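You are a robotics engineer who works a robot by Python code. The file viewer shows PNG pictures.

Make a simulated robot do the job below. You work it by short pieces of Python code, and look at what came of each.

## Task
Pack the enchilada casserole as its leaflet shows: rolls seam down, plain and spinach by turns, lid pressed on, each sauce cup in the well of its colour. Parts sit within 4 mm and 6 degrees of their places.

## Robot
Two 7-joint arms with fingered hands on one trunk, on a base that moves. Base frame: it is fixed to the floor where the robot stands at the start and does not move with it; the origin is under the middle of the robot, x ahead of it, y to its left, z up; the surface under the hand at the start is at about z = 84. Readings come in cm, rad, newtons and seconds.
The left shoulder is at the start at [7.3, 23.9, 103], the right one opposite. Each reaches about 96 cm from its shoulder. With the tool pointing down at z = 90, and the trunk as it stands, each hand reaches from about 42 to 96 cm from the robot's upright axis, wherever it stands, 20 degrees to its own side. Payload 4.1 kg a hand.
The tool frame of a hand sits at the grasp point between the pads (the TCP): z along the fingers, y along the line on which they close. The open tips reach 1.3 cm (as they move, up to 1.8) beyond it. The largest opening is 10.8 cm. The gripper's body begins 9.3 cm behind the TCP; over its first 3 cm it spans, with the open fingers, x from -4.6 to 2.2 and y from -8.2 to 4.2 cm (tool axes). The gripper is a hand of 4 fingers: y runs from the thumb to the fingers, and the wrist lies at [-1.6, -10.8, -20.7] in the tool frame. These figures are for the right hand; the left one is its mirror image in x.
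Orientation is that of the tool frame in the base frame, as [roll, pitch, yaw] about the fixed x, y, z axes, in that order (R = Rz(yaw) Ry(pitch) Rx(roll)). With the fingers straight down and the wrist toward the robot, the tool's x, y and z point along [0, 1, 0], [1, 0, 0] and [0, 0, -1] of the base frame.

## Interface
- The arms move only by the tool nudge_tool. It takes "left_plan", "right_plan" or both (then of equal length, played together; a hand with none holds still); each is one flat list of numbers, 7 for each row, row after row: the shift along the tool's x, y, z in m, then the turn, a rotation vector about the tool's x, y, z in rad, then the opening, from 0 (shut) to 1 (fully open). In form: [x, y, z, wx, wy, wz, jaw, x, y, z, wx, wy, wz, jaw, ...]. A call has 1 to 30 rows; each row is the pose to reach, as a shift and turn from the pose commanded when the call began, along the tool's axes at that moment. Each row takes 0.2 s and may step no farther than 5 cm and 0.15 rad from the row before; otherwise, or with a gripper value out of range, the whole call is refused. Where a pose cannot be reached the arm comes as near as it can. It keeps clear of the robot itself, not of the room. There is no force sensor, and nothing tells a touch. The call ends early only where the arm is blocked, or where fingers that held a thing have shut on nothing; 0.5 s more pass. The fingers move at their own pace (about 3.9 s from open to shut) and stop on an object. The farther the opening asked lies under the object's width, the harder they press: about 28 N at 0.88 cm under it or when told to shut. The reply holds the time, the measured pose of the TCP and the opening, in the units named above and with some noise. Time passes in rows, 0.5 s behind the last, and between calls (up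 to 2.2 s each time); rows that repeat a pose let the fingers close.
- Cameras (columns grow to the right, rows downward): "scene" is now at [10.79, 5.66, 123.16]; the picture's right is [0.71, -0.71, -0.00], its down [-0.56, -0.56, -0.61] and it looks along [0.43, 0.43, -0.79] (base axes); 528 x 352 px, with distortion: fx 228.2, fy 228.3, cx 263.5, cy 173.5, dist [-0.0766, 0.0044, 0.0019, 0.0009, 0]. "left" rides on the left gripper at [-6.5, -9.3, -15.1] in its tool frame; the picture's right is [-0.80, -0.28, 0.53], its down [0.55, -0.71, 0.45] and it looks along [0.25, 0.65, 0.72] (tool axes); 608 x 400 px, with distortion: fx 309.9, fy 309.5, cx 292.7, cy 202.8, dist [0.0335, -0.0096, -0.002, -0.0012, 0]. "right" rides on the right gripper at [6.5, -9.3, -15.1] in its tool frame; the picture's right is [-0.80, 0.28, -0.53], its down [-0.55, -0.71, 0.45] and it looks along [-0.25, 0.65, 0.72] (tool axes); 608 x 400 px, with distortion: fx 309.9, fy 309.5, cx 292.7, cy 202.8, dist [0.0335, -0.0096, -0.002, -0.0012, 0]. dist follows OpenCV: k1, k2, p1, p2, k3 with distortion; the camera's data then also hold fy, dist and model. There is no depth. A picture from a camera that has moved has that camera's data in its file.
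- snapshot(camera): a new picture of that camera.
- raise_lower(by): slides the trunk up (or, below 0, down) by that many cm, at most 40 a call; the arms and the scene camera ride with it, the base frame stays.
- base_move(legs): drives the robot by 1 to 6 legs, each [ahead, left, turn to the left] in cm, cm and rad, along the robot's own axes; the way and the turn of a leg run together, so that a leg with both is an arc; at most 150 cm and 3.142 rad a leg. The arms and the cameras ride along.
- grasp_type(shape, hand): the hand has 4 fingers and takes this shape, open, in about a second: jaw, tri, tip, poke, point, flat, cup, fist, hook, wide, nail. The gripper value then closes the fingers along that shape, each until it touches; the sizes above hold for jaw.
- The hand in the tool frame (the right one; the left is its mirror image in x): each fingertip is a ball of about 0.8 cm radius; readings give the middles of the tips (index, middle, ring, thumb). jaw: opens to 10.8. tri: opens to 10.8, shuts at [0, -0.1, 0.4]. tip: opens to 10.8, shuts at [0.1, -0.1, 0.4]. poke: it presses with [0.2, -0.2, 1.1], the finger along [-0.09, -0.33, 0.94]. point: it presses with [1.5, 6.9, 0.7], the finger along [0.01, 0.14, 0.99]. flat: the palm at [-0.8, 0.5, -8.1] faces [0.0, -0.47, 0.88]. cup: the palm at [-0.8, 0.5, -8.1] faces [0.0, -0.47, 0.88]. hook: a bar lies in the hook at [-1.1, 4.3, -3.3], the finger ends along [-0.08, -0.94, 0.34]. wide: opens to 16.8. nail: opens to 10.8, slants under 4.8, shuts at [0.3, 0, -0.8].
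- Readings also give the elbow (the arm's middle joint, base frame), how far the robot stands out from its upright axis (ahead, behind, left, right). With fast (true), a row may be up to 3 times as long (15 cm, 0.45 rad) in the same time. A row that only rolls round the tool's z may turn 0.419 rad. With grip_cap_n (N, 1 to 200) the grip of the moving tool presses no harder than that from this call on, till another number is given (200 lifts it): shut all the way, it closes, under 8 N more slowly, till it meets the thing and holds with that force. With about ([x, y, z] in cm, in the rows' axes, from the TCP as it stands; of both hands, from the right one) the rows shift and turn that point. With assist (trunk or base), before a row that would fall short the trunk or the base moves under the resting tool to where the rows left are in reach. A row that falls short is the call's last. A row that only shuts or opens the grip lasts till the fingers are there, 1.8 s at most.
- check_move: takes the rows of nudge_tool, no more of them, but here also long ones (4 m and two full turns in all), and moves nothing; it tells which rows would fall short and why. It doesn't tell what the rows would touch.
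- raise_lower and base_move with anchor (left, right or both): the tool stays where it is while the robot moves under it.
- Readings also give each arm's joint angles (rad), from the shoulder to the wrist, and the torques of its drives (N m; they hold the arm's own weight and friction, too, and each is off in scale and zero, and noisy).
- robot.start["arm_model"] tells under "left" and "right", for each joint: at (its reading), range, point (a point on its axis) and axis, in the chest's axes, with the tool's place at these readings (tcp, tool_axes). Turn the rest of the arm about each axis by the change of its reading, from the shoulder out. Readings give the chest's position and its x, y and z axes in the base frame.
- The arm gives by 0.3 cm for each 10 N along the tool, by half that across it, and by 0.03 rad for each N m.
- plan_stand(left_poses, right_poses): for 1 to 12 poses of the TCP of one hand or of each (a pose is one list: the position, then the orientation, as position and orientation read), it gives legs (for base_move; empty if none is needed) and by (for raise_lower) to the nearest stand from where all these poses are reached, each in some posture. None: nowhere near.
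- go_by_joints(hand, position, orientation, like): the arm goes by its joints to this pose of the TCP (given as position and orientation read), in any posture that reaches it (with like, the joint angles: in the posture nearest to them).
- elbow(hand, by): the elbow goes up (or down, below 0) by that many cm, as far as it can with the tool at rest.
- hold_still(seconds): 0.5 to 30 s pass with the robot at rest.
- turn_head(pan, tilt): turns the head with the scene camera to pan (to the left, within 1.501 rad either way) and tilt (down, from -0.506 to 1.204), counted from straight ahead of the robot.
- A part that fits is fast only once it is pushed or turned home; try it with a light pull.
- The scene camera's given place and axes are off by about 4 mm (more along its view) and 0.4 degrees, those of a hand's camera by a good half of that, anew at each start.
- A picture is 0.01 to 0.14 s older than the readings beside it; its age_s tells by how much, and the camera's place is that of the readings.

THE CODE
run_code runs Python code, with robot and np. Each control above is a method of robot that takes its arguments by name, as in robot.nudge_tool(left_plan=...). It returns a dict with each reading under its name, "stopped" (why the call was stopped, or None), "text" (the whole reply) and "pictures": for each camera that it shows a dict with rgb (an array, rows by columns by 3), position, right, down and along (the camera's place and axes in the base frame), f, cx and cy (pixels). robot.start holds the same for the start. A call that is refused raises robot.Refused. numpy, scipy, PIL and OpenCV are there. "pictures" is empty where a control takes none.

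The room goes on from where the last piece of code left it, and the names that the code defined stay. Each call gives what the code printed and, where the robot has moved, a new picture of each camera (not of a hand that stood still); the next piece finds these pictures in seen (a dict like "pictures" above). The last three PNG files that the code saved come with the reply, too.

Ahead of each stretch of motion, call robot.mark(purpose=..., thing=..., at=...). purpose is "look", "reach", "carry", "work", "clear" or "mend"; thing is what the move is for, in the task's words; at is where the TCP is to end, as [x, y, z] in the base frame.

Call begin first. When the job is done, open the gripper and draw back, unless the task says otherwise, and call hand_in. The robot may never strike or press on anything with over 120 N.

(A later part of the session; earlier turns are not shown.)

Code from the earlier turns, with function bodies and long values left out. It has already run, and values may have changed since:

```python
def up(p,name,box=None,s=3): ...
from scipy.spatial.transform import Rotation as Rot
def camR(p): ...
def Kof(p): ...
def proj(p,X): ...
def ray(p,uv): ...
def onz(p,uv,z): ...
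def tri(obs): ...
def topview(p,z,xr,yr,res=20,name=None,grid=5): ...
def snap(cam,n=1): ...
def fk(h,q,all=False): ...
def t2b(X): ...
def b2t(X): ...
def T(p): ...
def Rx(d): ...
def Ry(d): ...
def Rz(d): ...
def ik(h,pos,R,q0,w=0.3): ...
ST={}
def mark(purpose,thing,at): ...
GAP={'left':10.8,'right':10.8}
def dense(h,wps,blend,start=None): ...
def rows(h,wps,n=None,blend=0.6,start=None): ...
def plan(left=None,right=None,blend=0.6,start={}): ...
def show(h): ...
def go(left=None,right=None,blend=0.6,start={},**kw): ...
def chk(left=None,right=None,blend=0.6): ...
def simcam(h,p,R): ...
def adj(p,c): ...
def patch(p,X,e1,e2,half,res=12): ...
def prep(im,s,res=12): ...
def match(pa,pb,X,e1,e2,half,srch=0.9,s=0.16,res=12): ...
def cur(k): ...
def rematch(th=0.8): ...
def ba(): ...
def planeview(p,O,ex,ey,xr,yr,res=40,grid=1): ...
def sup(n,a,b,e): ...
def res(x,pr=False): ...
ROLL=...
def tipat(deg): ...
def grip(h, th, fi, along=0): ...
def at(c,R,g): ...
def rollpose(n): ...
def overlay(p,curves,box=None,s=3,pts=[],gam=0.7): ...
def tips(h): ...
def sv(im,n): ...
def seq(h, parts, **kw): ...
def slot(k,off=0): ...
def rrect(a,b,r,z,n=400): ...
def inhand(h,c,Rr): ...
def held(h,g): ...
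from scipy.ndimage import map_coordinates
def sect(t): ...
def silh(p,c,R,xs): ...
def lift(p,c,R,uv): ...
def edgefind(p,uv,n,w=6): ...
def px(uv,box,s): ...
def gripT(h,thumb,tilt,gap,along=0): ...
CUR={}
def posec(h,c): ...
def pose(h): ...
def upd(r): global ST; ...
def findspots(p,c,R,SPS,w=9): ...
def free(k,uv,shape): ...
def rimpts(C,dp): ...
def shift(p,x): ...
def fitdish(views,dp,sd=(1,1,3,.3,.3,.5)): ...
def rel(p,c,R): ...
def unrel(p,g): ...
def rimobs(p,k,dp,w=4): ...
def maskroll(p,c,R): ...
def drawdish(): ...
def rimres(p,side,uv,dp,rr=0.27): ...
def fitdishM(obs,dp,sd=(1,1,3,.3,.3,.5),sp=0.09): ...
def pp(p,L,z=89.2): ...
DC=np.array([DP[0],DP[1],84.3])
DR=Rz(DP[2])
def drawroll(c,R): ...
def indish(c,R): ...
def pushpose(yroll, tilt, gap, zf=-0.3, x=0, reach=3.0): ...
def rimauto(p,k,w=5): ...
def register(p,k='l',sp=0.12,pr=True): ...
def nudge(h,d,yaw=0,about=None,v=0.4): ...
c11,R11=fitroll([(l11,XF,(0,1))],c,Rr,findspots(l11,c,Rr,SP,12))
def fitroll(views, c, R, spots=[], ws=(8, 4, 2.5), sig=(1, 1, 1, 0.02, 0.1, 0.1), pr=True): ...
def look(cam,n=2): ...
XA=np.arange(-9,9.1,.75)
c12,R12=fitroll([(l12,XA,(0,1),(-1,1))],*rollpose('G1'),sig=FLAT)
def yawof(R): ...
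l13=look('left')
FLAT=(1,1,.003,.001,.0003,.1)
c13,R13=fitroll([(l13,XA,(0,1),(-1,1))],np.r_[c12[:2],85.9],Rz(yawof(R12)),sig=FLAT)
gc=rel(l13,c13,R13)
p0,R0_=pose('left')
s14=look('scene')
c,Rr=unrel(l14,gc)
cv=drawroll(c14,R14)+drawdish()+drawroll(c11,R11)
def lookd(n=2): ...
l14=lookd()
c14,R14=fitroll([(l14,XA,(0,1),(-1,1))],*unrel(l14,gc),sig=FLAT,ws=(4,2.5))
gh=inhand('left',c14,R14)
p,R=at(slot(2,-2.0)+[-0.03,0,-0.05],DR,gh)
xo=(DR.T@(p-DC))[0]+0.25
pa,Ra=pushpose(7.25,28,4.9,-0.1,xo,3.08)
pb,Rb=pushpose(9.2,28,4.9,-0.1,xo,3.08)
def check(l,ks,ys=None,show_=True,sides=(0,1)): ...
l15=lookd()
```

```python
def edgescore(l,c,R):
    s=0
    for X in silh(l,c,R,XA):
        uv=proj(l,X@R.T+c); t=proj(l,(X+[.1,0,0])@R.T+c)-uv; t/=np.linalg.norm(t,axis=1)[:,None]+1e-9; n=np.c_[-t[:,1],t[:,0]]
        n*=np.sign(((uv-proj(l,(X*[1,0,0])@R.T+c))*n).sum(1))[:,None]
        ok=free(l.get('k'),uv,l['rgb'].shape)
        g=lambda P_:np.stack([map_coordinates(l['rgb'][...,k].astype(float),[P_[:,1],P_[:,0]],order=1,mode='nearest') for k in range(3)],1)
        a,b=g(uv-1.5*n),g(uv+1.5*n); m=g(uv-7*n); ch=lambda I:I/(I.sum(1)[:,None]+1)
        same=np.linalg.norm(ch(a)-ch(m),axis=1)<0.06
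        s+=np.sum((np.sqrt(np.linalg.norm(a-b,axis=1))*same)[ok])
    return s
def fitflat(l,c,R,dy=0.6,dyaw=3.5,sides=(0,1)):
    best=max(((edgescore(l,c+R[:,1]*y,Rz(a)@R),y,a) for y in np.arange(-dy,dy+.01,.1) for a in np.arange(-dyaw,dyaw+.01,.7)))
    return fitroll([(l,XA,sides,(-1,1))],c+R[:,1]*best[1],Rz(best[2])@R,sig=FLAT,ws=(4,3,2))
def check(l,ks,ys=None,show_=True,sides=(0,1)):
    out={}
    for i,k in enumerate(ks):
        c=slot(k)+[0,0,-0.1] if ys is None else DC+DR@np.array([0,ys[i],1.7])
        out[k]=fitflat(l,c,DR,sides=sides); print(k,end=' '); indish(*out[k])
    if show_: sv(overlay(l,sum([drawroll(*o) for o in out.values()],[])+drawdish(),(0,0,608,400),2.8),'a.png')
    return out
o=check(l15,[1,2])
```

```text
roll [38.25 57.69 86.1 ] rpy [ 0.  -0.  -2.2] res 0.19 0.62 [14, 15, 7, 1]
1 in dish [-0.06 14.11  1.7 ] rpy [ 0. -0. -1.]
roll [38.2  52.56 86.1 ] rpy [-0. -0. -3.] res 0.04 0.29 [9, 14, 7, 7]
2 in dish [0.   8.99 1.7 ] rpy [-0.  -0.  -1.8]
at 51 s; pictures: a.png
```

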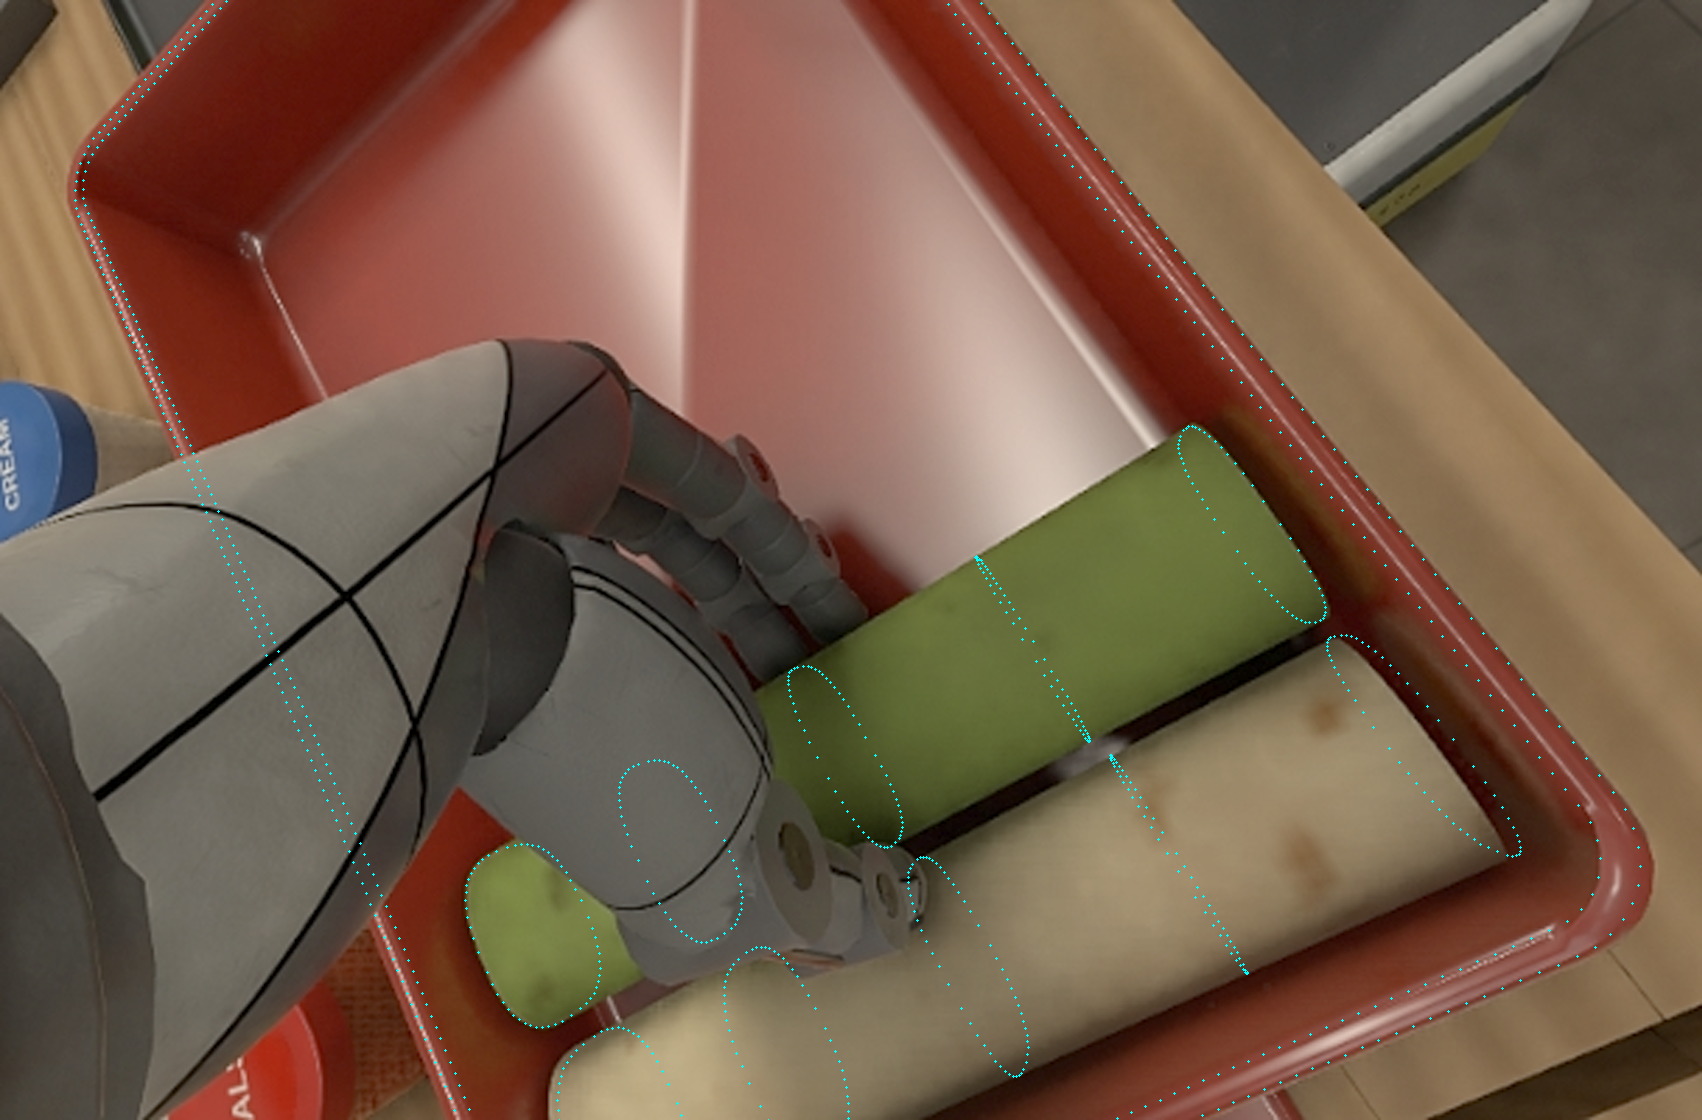

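```python
def fitflat(l,c,R,dy=0.6,dyaw=3.5,sides=(0,1)):
    best=max(((edgescore(l,c+R[:,1]*y,Rz(a)@R),y,a) for y in np.arange(-dy,dy+.01,.1) for a in np.arange(-dyaw,dyaw+.01,.7)))
    c,R=c+R[:,1]*best[1],Rz(best[2])@R
    c,R=fitroll([(l,XA,(),(-1,1))],c,R,sig=(1,.001,.001,.0003,.0003,.0003),ws=(11,5),pr=False)
    return fitroll([(l,XA,sides,(-1,1))],c,R,sig=FLAT,ws=(4,3,2))
seq('left',[[nudge('left',(0,0.46,0),2.5)]],blend=0.4)
l16=lookd(); o=check(l16,[1,2]); s16=look('scene'); r16=look('right')
for n,dv in [('G2',-0.6),('P3',0),('P4',0),('P5',0),('G6',0.5)]:
    c,Rr=rollpose(n); print(n,ROLL[n]); c,Rr=fitroll([(s16,XA,(0,1),(-1,1)),(r16,XA,(0,1),(-1,1))],c+[0,dv,-0.05],Rr,sig=FLAT,ws=(2,1.5,1.5)); ROLL[n+'n']=(c[0],c[1],yawof(Rr))
sv(overlay(s16,sum([drawroll(*rollpose(n+'n')) for n in ['G2','P3','P4','P5','G6']],[]),(260,150,420,265),9),'b.png')
```

```text
rows 2 []
left [37.65 52.49 87.65] x [1.    0.017 0.   ] z [-0.008  0.473 -0.881] gap 4.85 elbow [ 13.  64. 131.] q [ 1.19  1.48 -1.69  1.98  1.6  -0.88 -0.87]
reg [ 0.05 -0.04  0.  ] [-0.0004 -0.0001 -0.0008] {'far': (16, 0.21), 'near': (32, 0.11), 'left': (6, -0.06), 'right': (5, -0.31)}
roll [38.52 57.67 86.1 ] rpy [-0.  0. -2.] res 0.17 0.63 [13, 16, 7, 2]
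1 in dish [ 0.21 14.1   1.7 ] rpy [-0.   0.  -0.8]
roll [38.23 52.99 86.1 ] rpy [ 0.   0.  -2.5] res 0.13 0.35 [9, 13, 7, 7]
2 in dish [0.02 9.42 1.7 ] rpy [ 0.   0.  -1.3]
G2 (37.27, 10.5, 2.26)
roll [37.21  9.44 85.95] rpy [ 0.   0.  -0.7] res 0.1 0.82 [25, 25, 7, 7, 24, 25, 7, 0]
P3 (36.75, 3.9, -0.15)
roll [36.98  3.94 85.95] rpy [ 0.   0.  -0.4] res 0.15 0.49 [25, 25, 7, 7, 10, 24, 7, 0]
P4 (37.62, -1.8, 0.15)
roll [37.66 -1.68 85.95] rpy [-0.   0.  -0.1] res 0.17 0.45 [25, 25, 7, 7, 21, 20, 7, 0]
P5 (37.27, -9.36, -1.65)
roll [37.29 -9.38 85.95] rpy [ 0.   0.  -1.5] res 0.15 0.44 [25, 25, 7, 7, 11, 20, 7, 0]
G6 (36.72, -14.93, 0)
roll [ 36.96 -14.38  85.95] rpy [-0.   0.  -1.3] res 0.16 0.51 [25, 25, 7, 7, 25, 20, 7, 0]
at 51 s; pictures: scene, a.png, b.png
```

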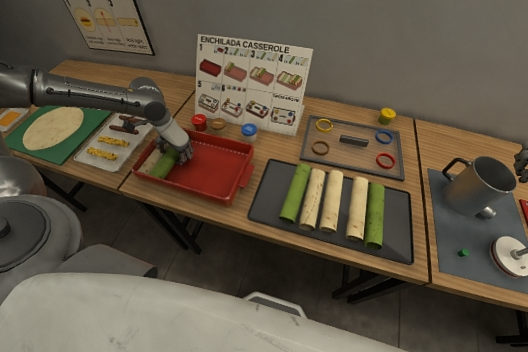

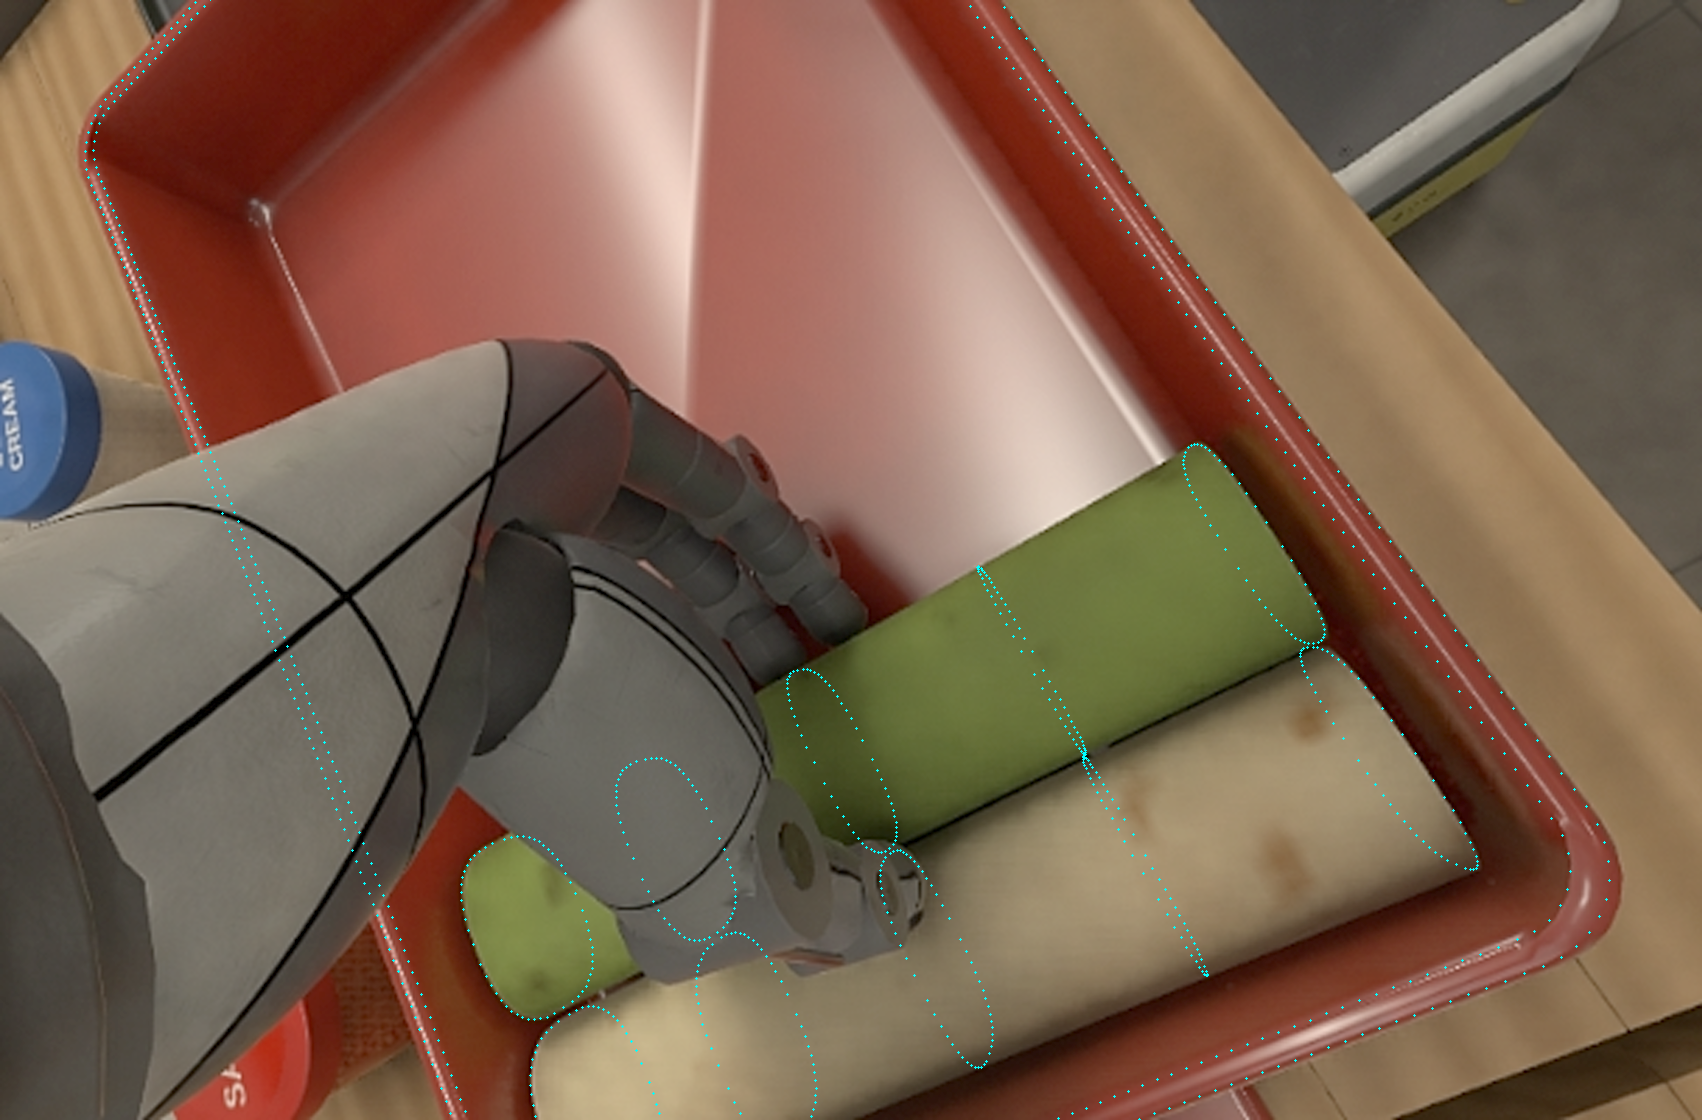

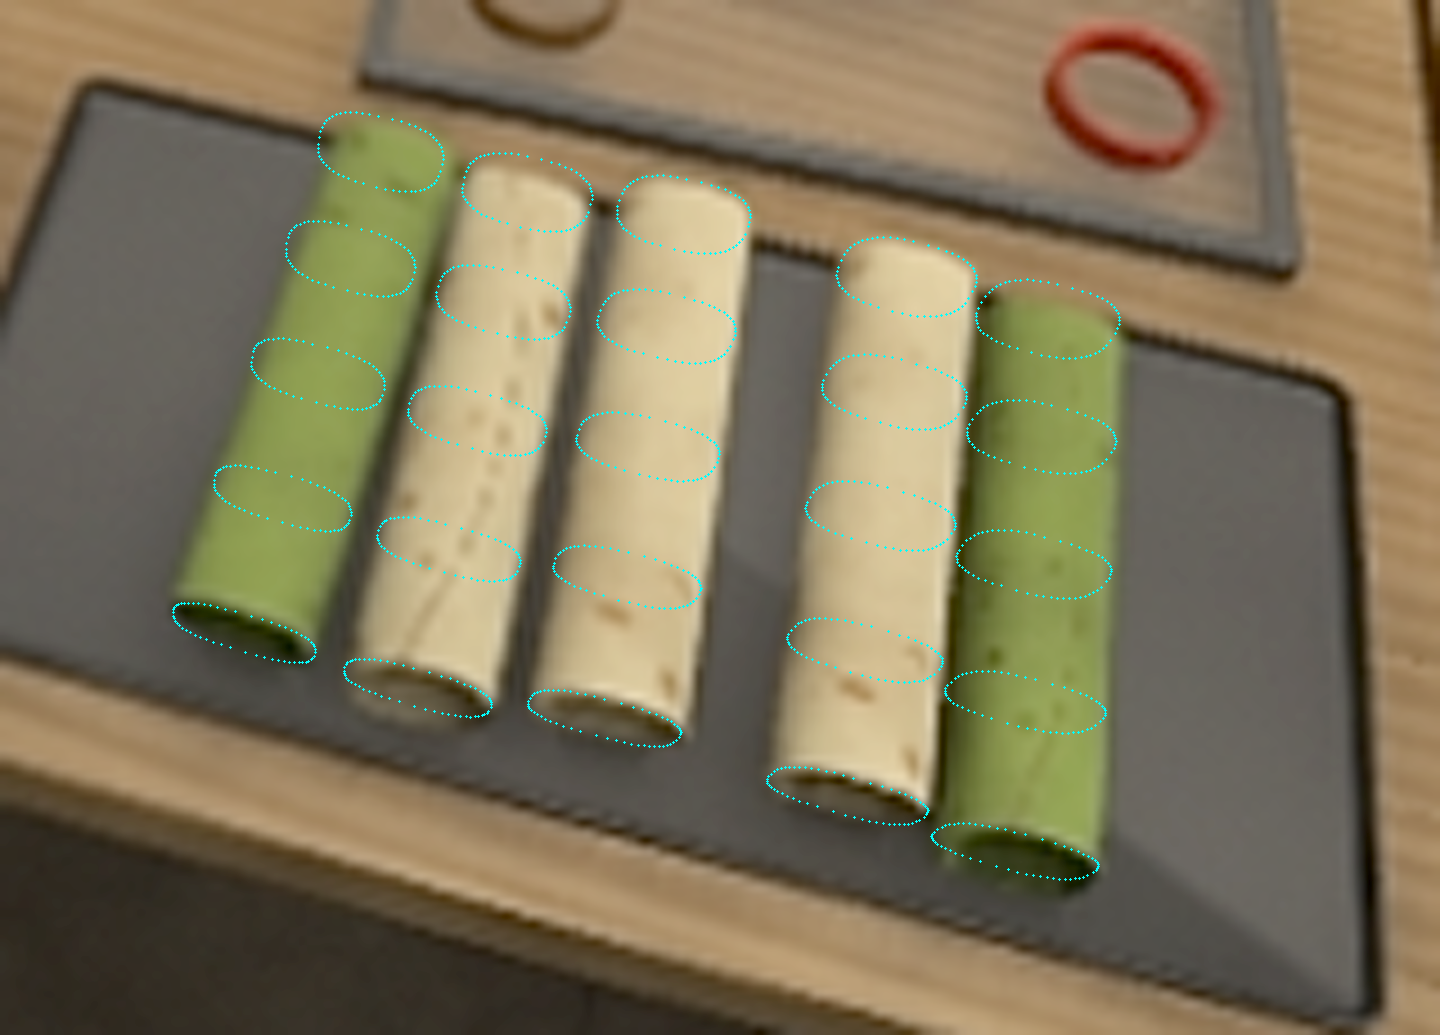

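```python
def gripF(h,fing,tilt,gap,along=0):
    a=np.radians(tilt); L=gap+1.6
    return gripT(h,(-fing[0]+L*np.cos(a),fing[1]+L*np.sin(a)),tilt,gap,along)
p,R=at(*rollpose('P5'),gripF('left',(2.5,4.2),10,5.1)); p0,R0_=pose('left')
mark('reach','second plain roll',at(*rollpose('P5'),gripF('left',(3.3,0),6,5.1))[0])
seq('left',[[(p0+[0,-0.8,1.2],R0_,4.9,1.2),(p0+[0,-2,6],R0_,5.1,3),(p+[0,8,4],R),(p,R,5.1,2.5)]]); print(p)
l17=look('left'); c17,R17=fitroll([(l17,XA,(0,1),(-1,1))],rollpose('P5')[0]-[0,0,.1],rollpose('P5')[1],sig=FLAT,ws=(5,3))
sv(overlay(l17,drawroll(c17,R17),(0,0,608,400),2.5,tips('left')),'a.png')
```

```text
rows 20 []
left [36.91 -8.5  91.47] x [ 1.    -0.026 -0.006] z [-0.001  0.169 -0.986] gap 5.02 elbow [ 35.  32. 121.] q [ 1.39  0.4  -1.52  1.87  1.26 -0.88  0.2 ]
[36.94140453 -8.61189914 91.12640411]
roll [37.26 -9.36 85.9 ] rpy [-0.   0.  -1.6] res 0.02 0.28 [15, 13, 7, 0]
at 56 s; pictures: scene, left, a.png
```

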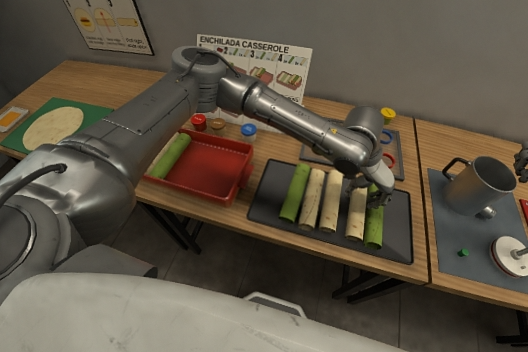

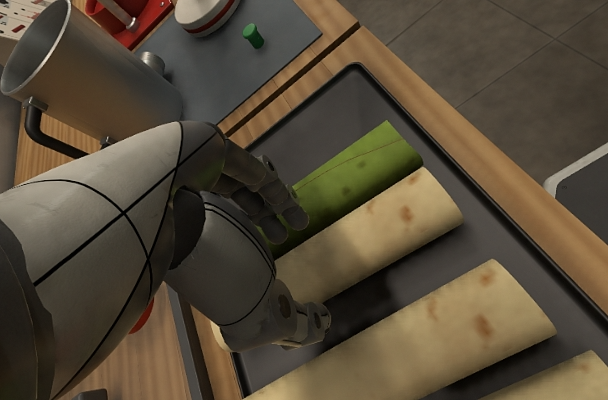

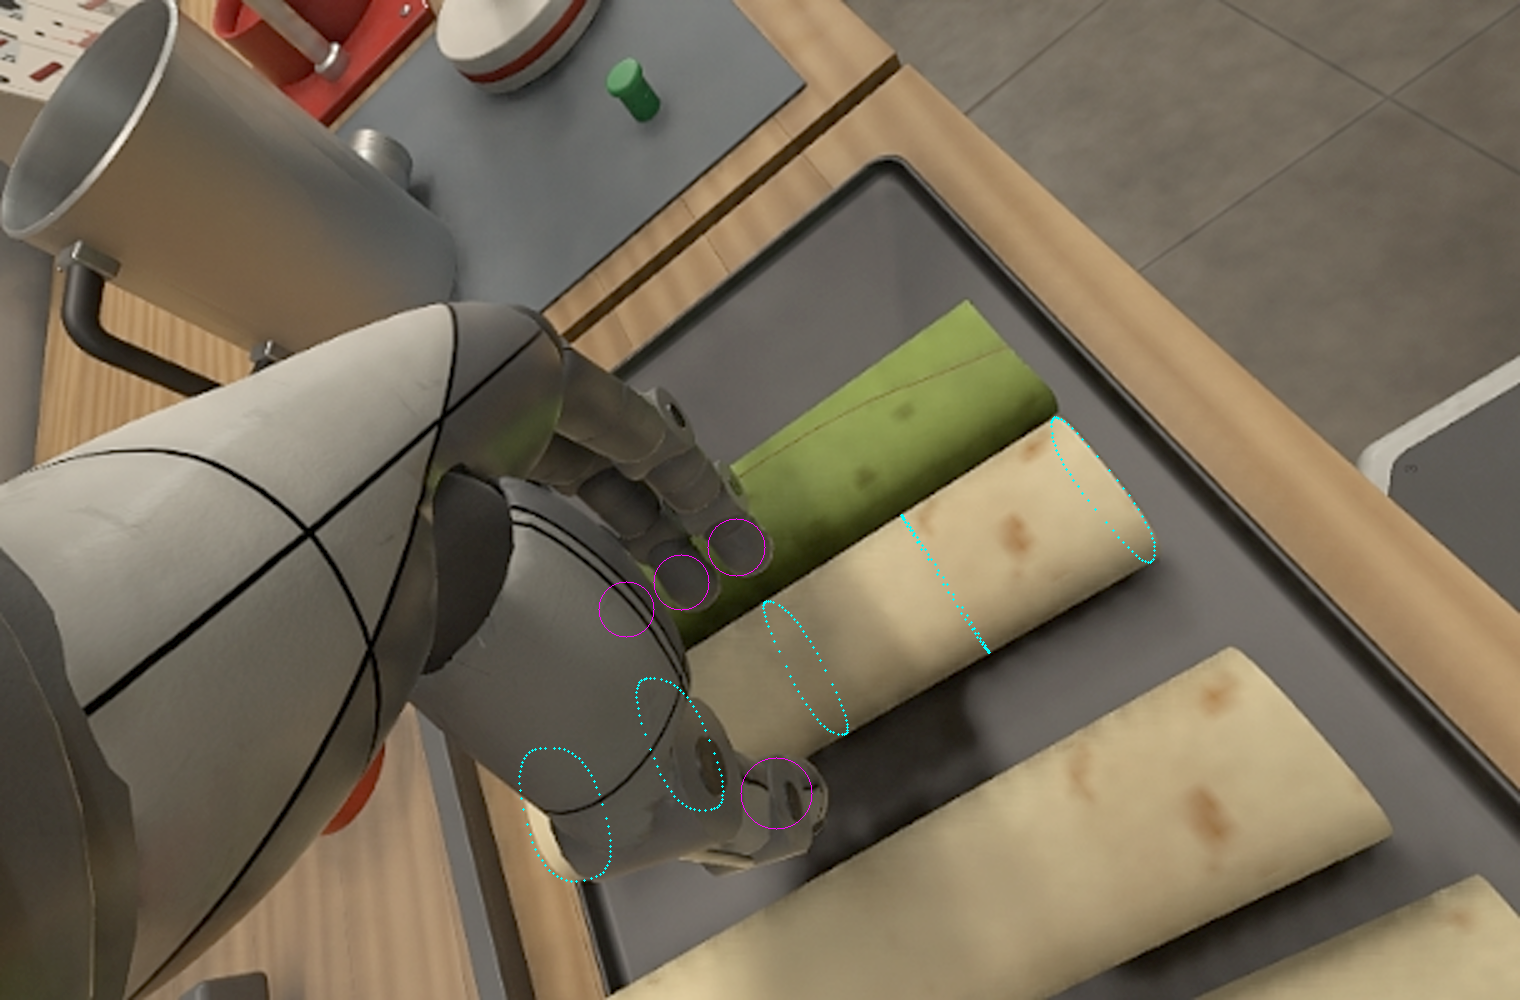

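```python
W=lambda f,t,al,v:(*at(c17,R17,gripF('left',f,t,5.1,al)),5.1,v)
seq('left',[[W((2.2,2.3),8,-1.0,1.1),W((4.2,1.55),10,-1.0,0.8),W((3.4,1.0),7,-0.2,0.9),W((3.3,0.0),6,0,0.7)],0],blend=0.4); print(np.round((tips('left')-c17)@R17,2))
l18=look('left'); c18,R18=fitflat(l18,c17,R17)
sv(overlay(l18,drawroll(c18,R18),(0,0,608,400),2.5,tips('left')),'a.png')
```

```text
rows 11 []
left [36.86 -9.65 87.81] x [ 1.    -0.024  0.013] z [ 0.014  0.062 -0.998] gap 3.71 elbow [ 34.  33. 117.] q [ 1.29  0.39 -1.56  1.82  1.13 -0.76  0.19]
[[-1.26 -2.43  1.31]
 [ 0.58 -2.17  1.75]
 [ 2.38 -2.18  1.8 ]
 [-0.14  2.97  1.84]]
roll [37.27 -9.   85.9 ] rpy [ 0.  -0.  -1.4] res 0.21 0.61 [14, 16, 7, 7]
at 60 s; pictures: scene, left, a.png
```

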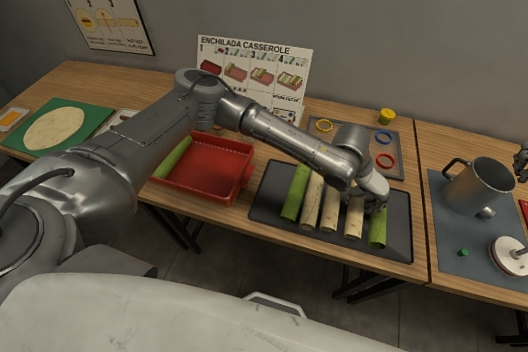

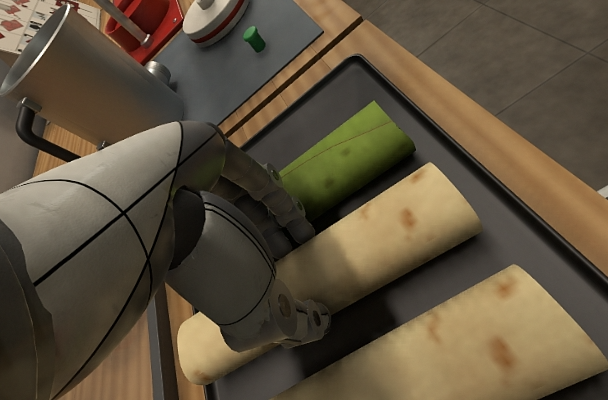

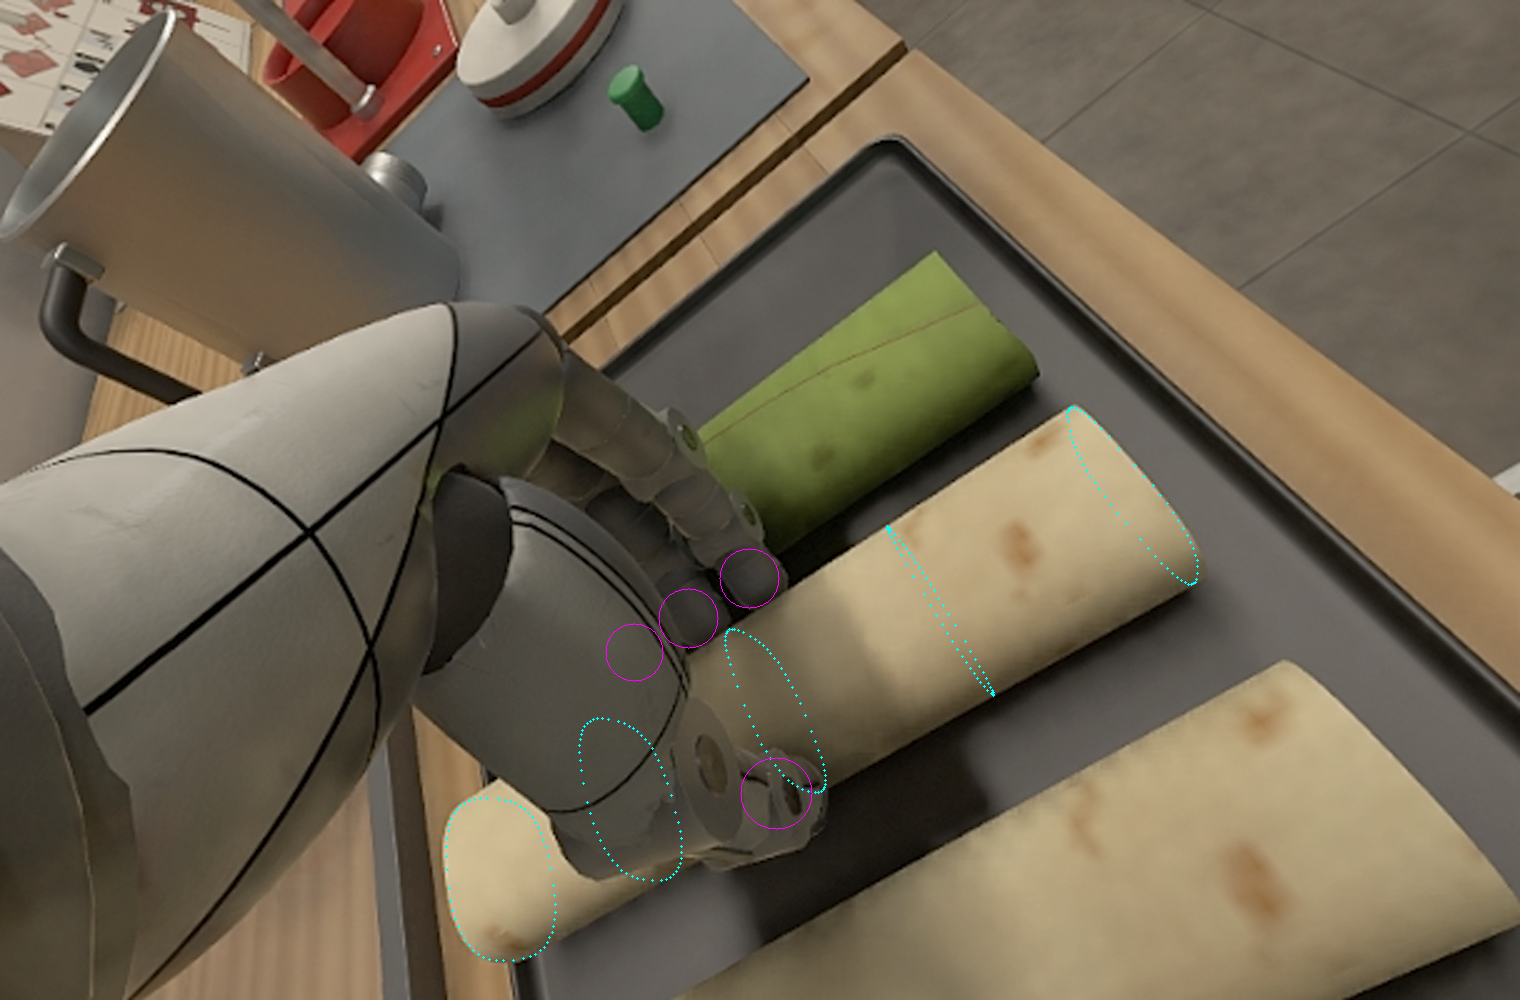

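```python
r18=look('right'); print(pose('left')[0])
pc,Rc,_,_=W((3.3,0.0),6,0,1); CUR['left']=(pc,Rc)
mark('mend','second plain roll',pc)
GAP['left']=5.1
seq('left',[[(pc+[0,0,1.6],Rc,5.1,0.6)]],blend=0.4)
l19=look('left'); r19=look('right'); s19=look('scene'); print(np.round((tips('left')-c17)@R17,2))
c19,R19=fitflat(l19,c18,R18)
cg,Rg=fitflat(r19,np.array([36.9,-15.8,85.9]),Rz(0),dy=1.2,dyaw=5)
sv(np.hstack([overlay(r_,[],(130,110,310,290),5,gam=.5) for r_ in (r18,r19)]),'a.png')
sv(overlay(l19,drawroll(c19,R19)+drawroll(cg,Rg),(150,0,608,400),3,tips('left')),'b.png')
sv(overlay(s19,drawroll(c19,R19)+drawroll(cg,Rg),(290,120,430,265),8,tips('left')),'c.png')
```

```text
[36.88049717 -9.62234228 87.99803967]
rows 4 []
left [36.79 -9.39 88.25] x [ 1.    -0.022  0.003] z [ 0.005  0.101 -0.995] gap 5.12 elbow [ 34.  33. 118.] q [ 1.31  0.39 -1.56  1.83  1.15 -0.8   0.2 ]
[[-1.12 -3.1   1.65]
 [ 0.66 -3.1   1.68]
 [ 2.4  -3.24  1.94]
 [-0.03  3.78  2.51]]
roll [37.51 -8.6  85.9 ] rpy [-0.   0.  -2.1] res 0.13 0.71 [13, 16, 7, 7]
roll [ 37.3  -16.23  85.9 ] rpy [-0.  -0.  -4.7] res 0.15 0.75 [25, 20, 7, 2]
at 61 s; pictures: scene, left, a.png, b.png, c.png
```

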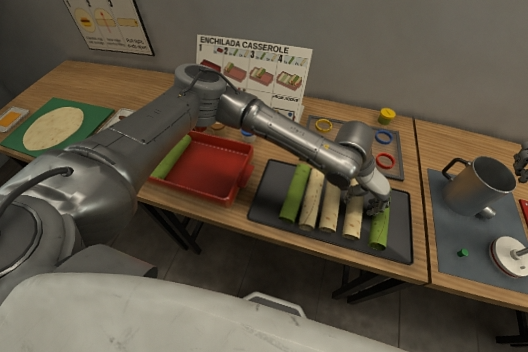

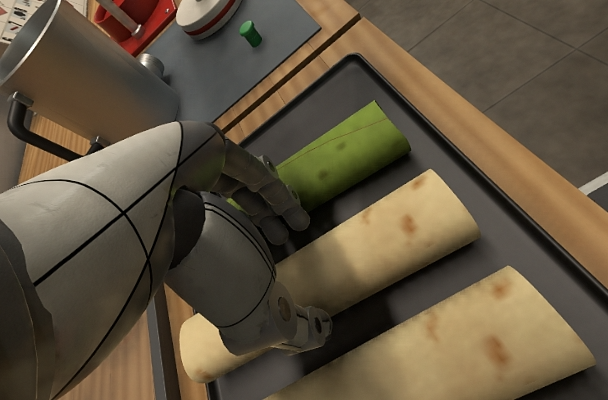

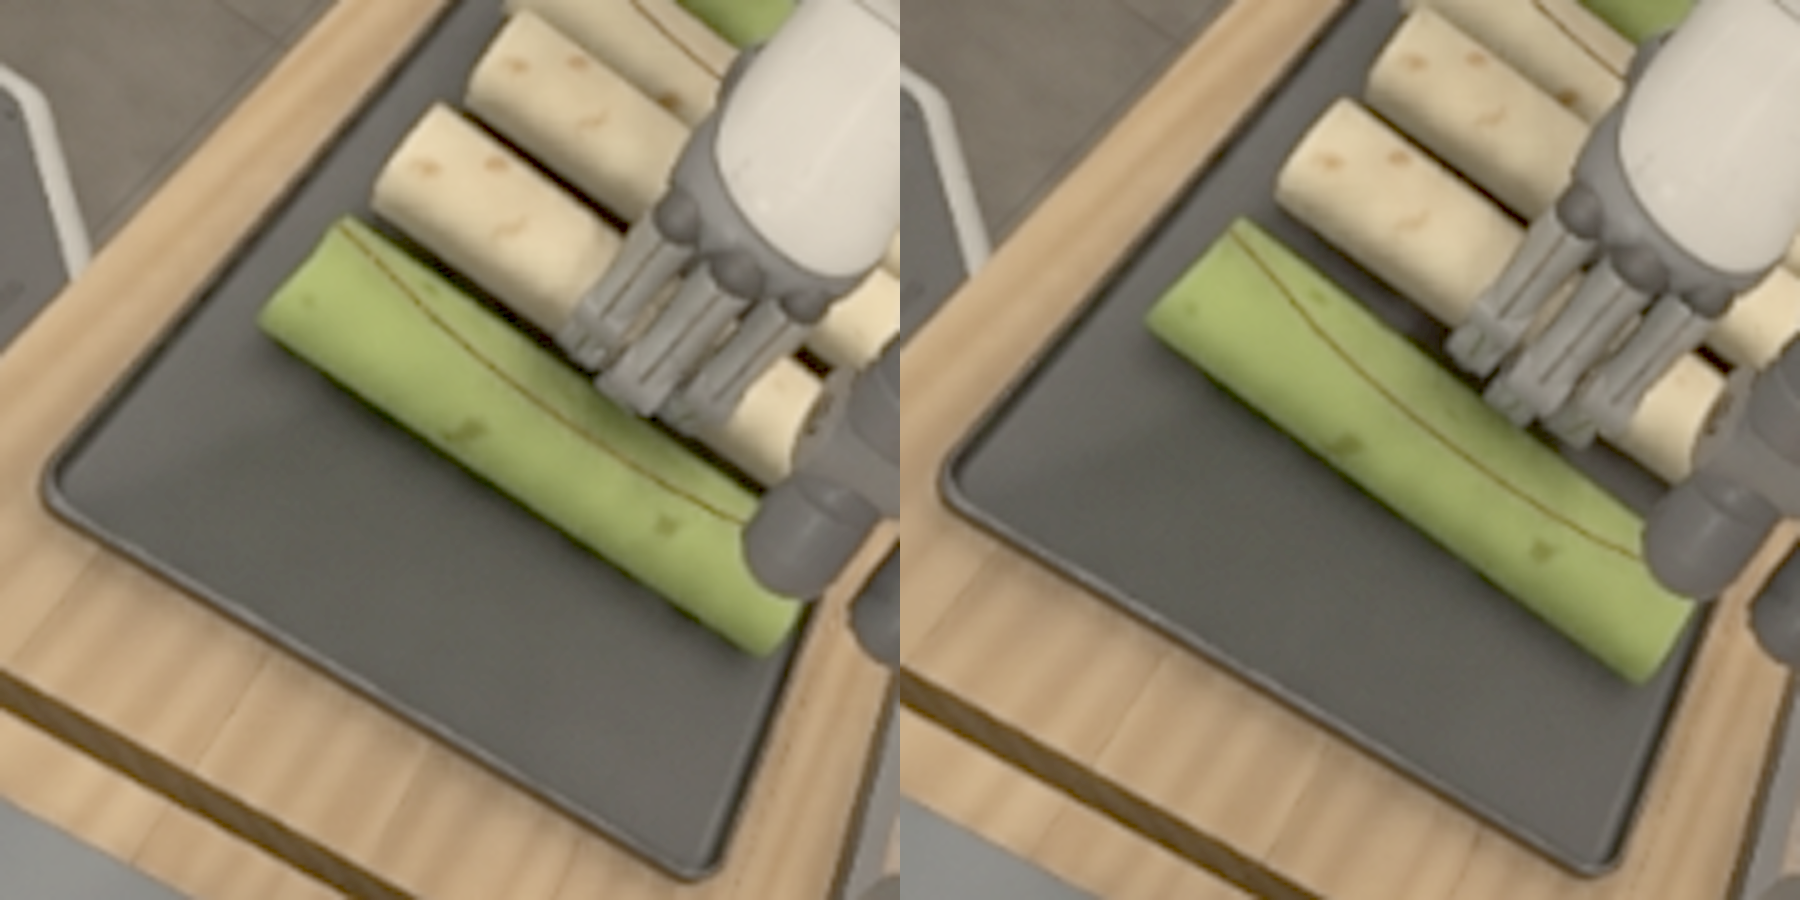

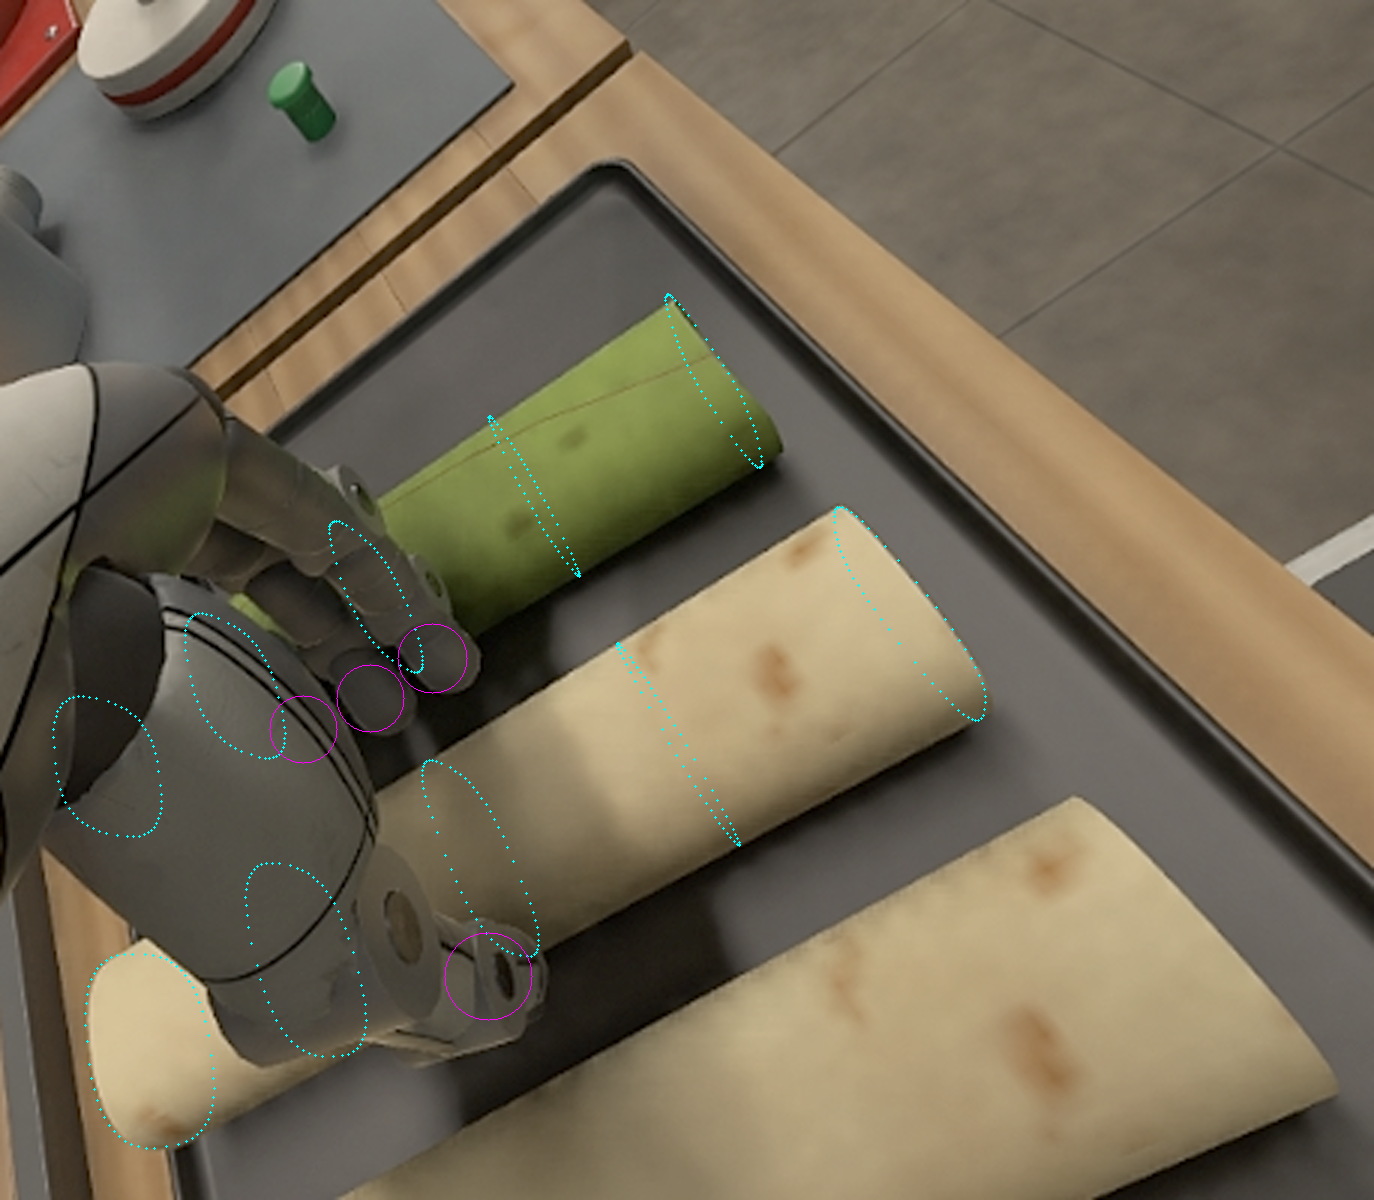

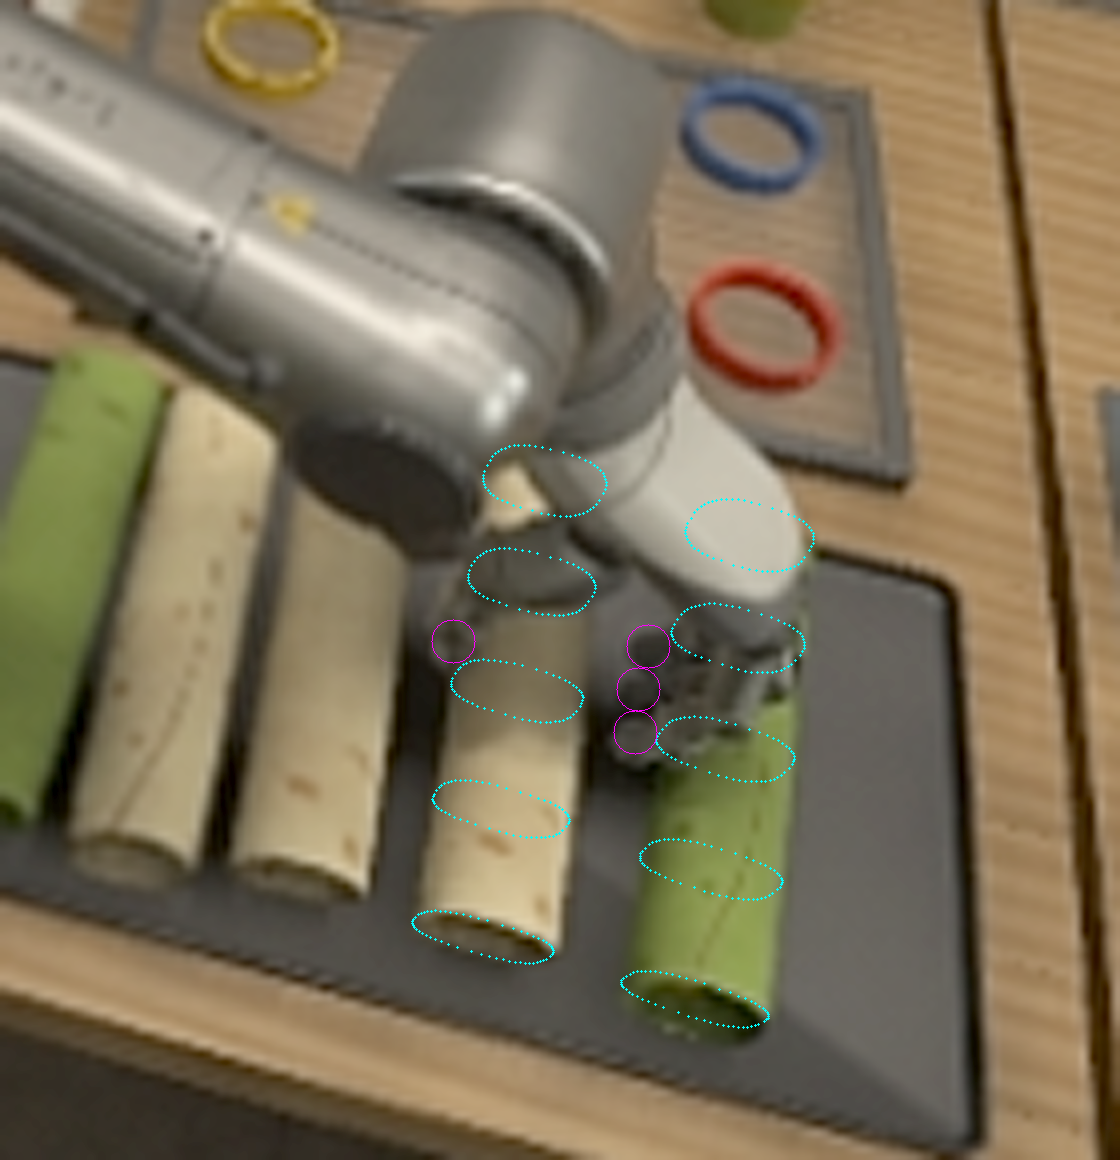

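```python
def pick(h,c,Rr,g,gap,via=1.3,**kw):
    p,R=at(c,Rr,g)
    seq(h,[[(p+[0,0,via],R,gap,1.1),(p,R,gap,0.9)]],blend=0.4)
    e=pose(h)[0]-p; print('err',np.round(e,2))
    if e[2]>0.45: print('NOT DOWN'); return False
    seq(h,[0],**kw); print(np.round((tips(h)-c)@Rr,2)); return True
c19[0]=37.35
pick('left',c19,R19,gripT('left',(3.25,0.25),0,4.9),4.9,1.6)
l20=look('left'); c20,R20=fitflat(l20,c19,R19)
sv(overlay(l20,drawroll(c20,R20),(0,0,608,400),2.5,tips('left')),'a.png')
```

```text
rows 4 []
left [36.85 -8.68 86.35] x [ 0.999 -0.042 -0.005] z [-0.005  0.001 -1.   ] gap 4.95 elbow [ 33.  35. 116.] q [ 1.23  0.43 -1.55  1.84  1.12 -0.69  0.12]
err [-0.15 -0.09 -0.15]
rows 1 []
left [36.86 -8.73 86.32] x [ 0.999 -0.042 -0.005] z [-0.005  0.001 -1.   ] gap 4.24 elbow [ 33.  35. 115.] q [ 1.23  0.43 -1.55  1.84  1.12 -0.69  0.13]
[[-1.28 -2.94  0.02]
 [ 0.46 -2.98  0.  ]
 [ 2.25 -2.99  0.34]
 [-0.26  2.79  0.11]]
roll [37.42 -8.77 85.9 ] rpy [-0.  -0.  -1.1] res 0.16 0.61 [10, 14, 7, 7]
at 64 s; pictures: scene, left, a.png
```

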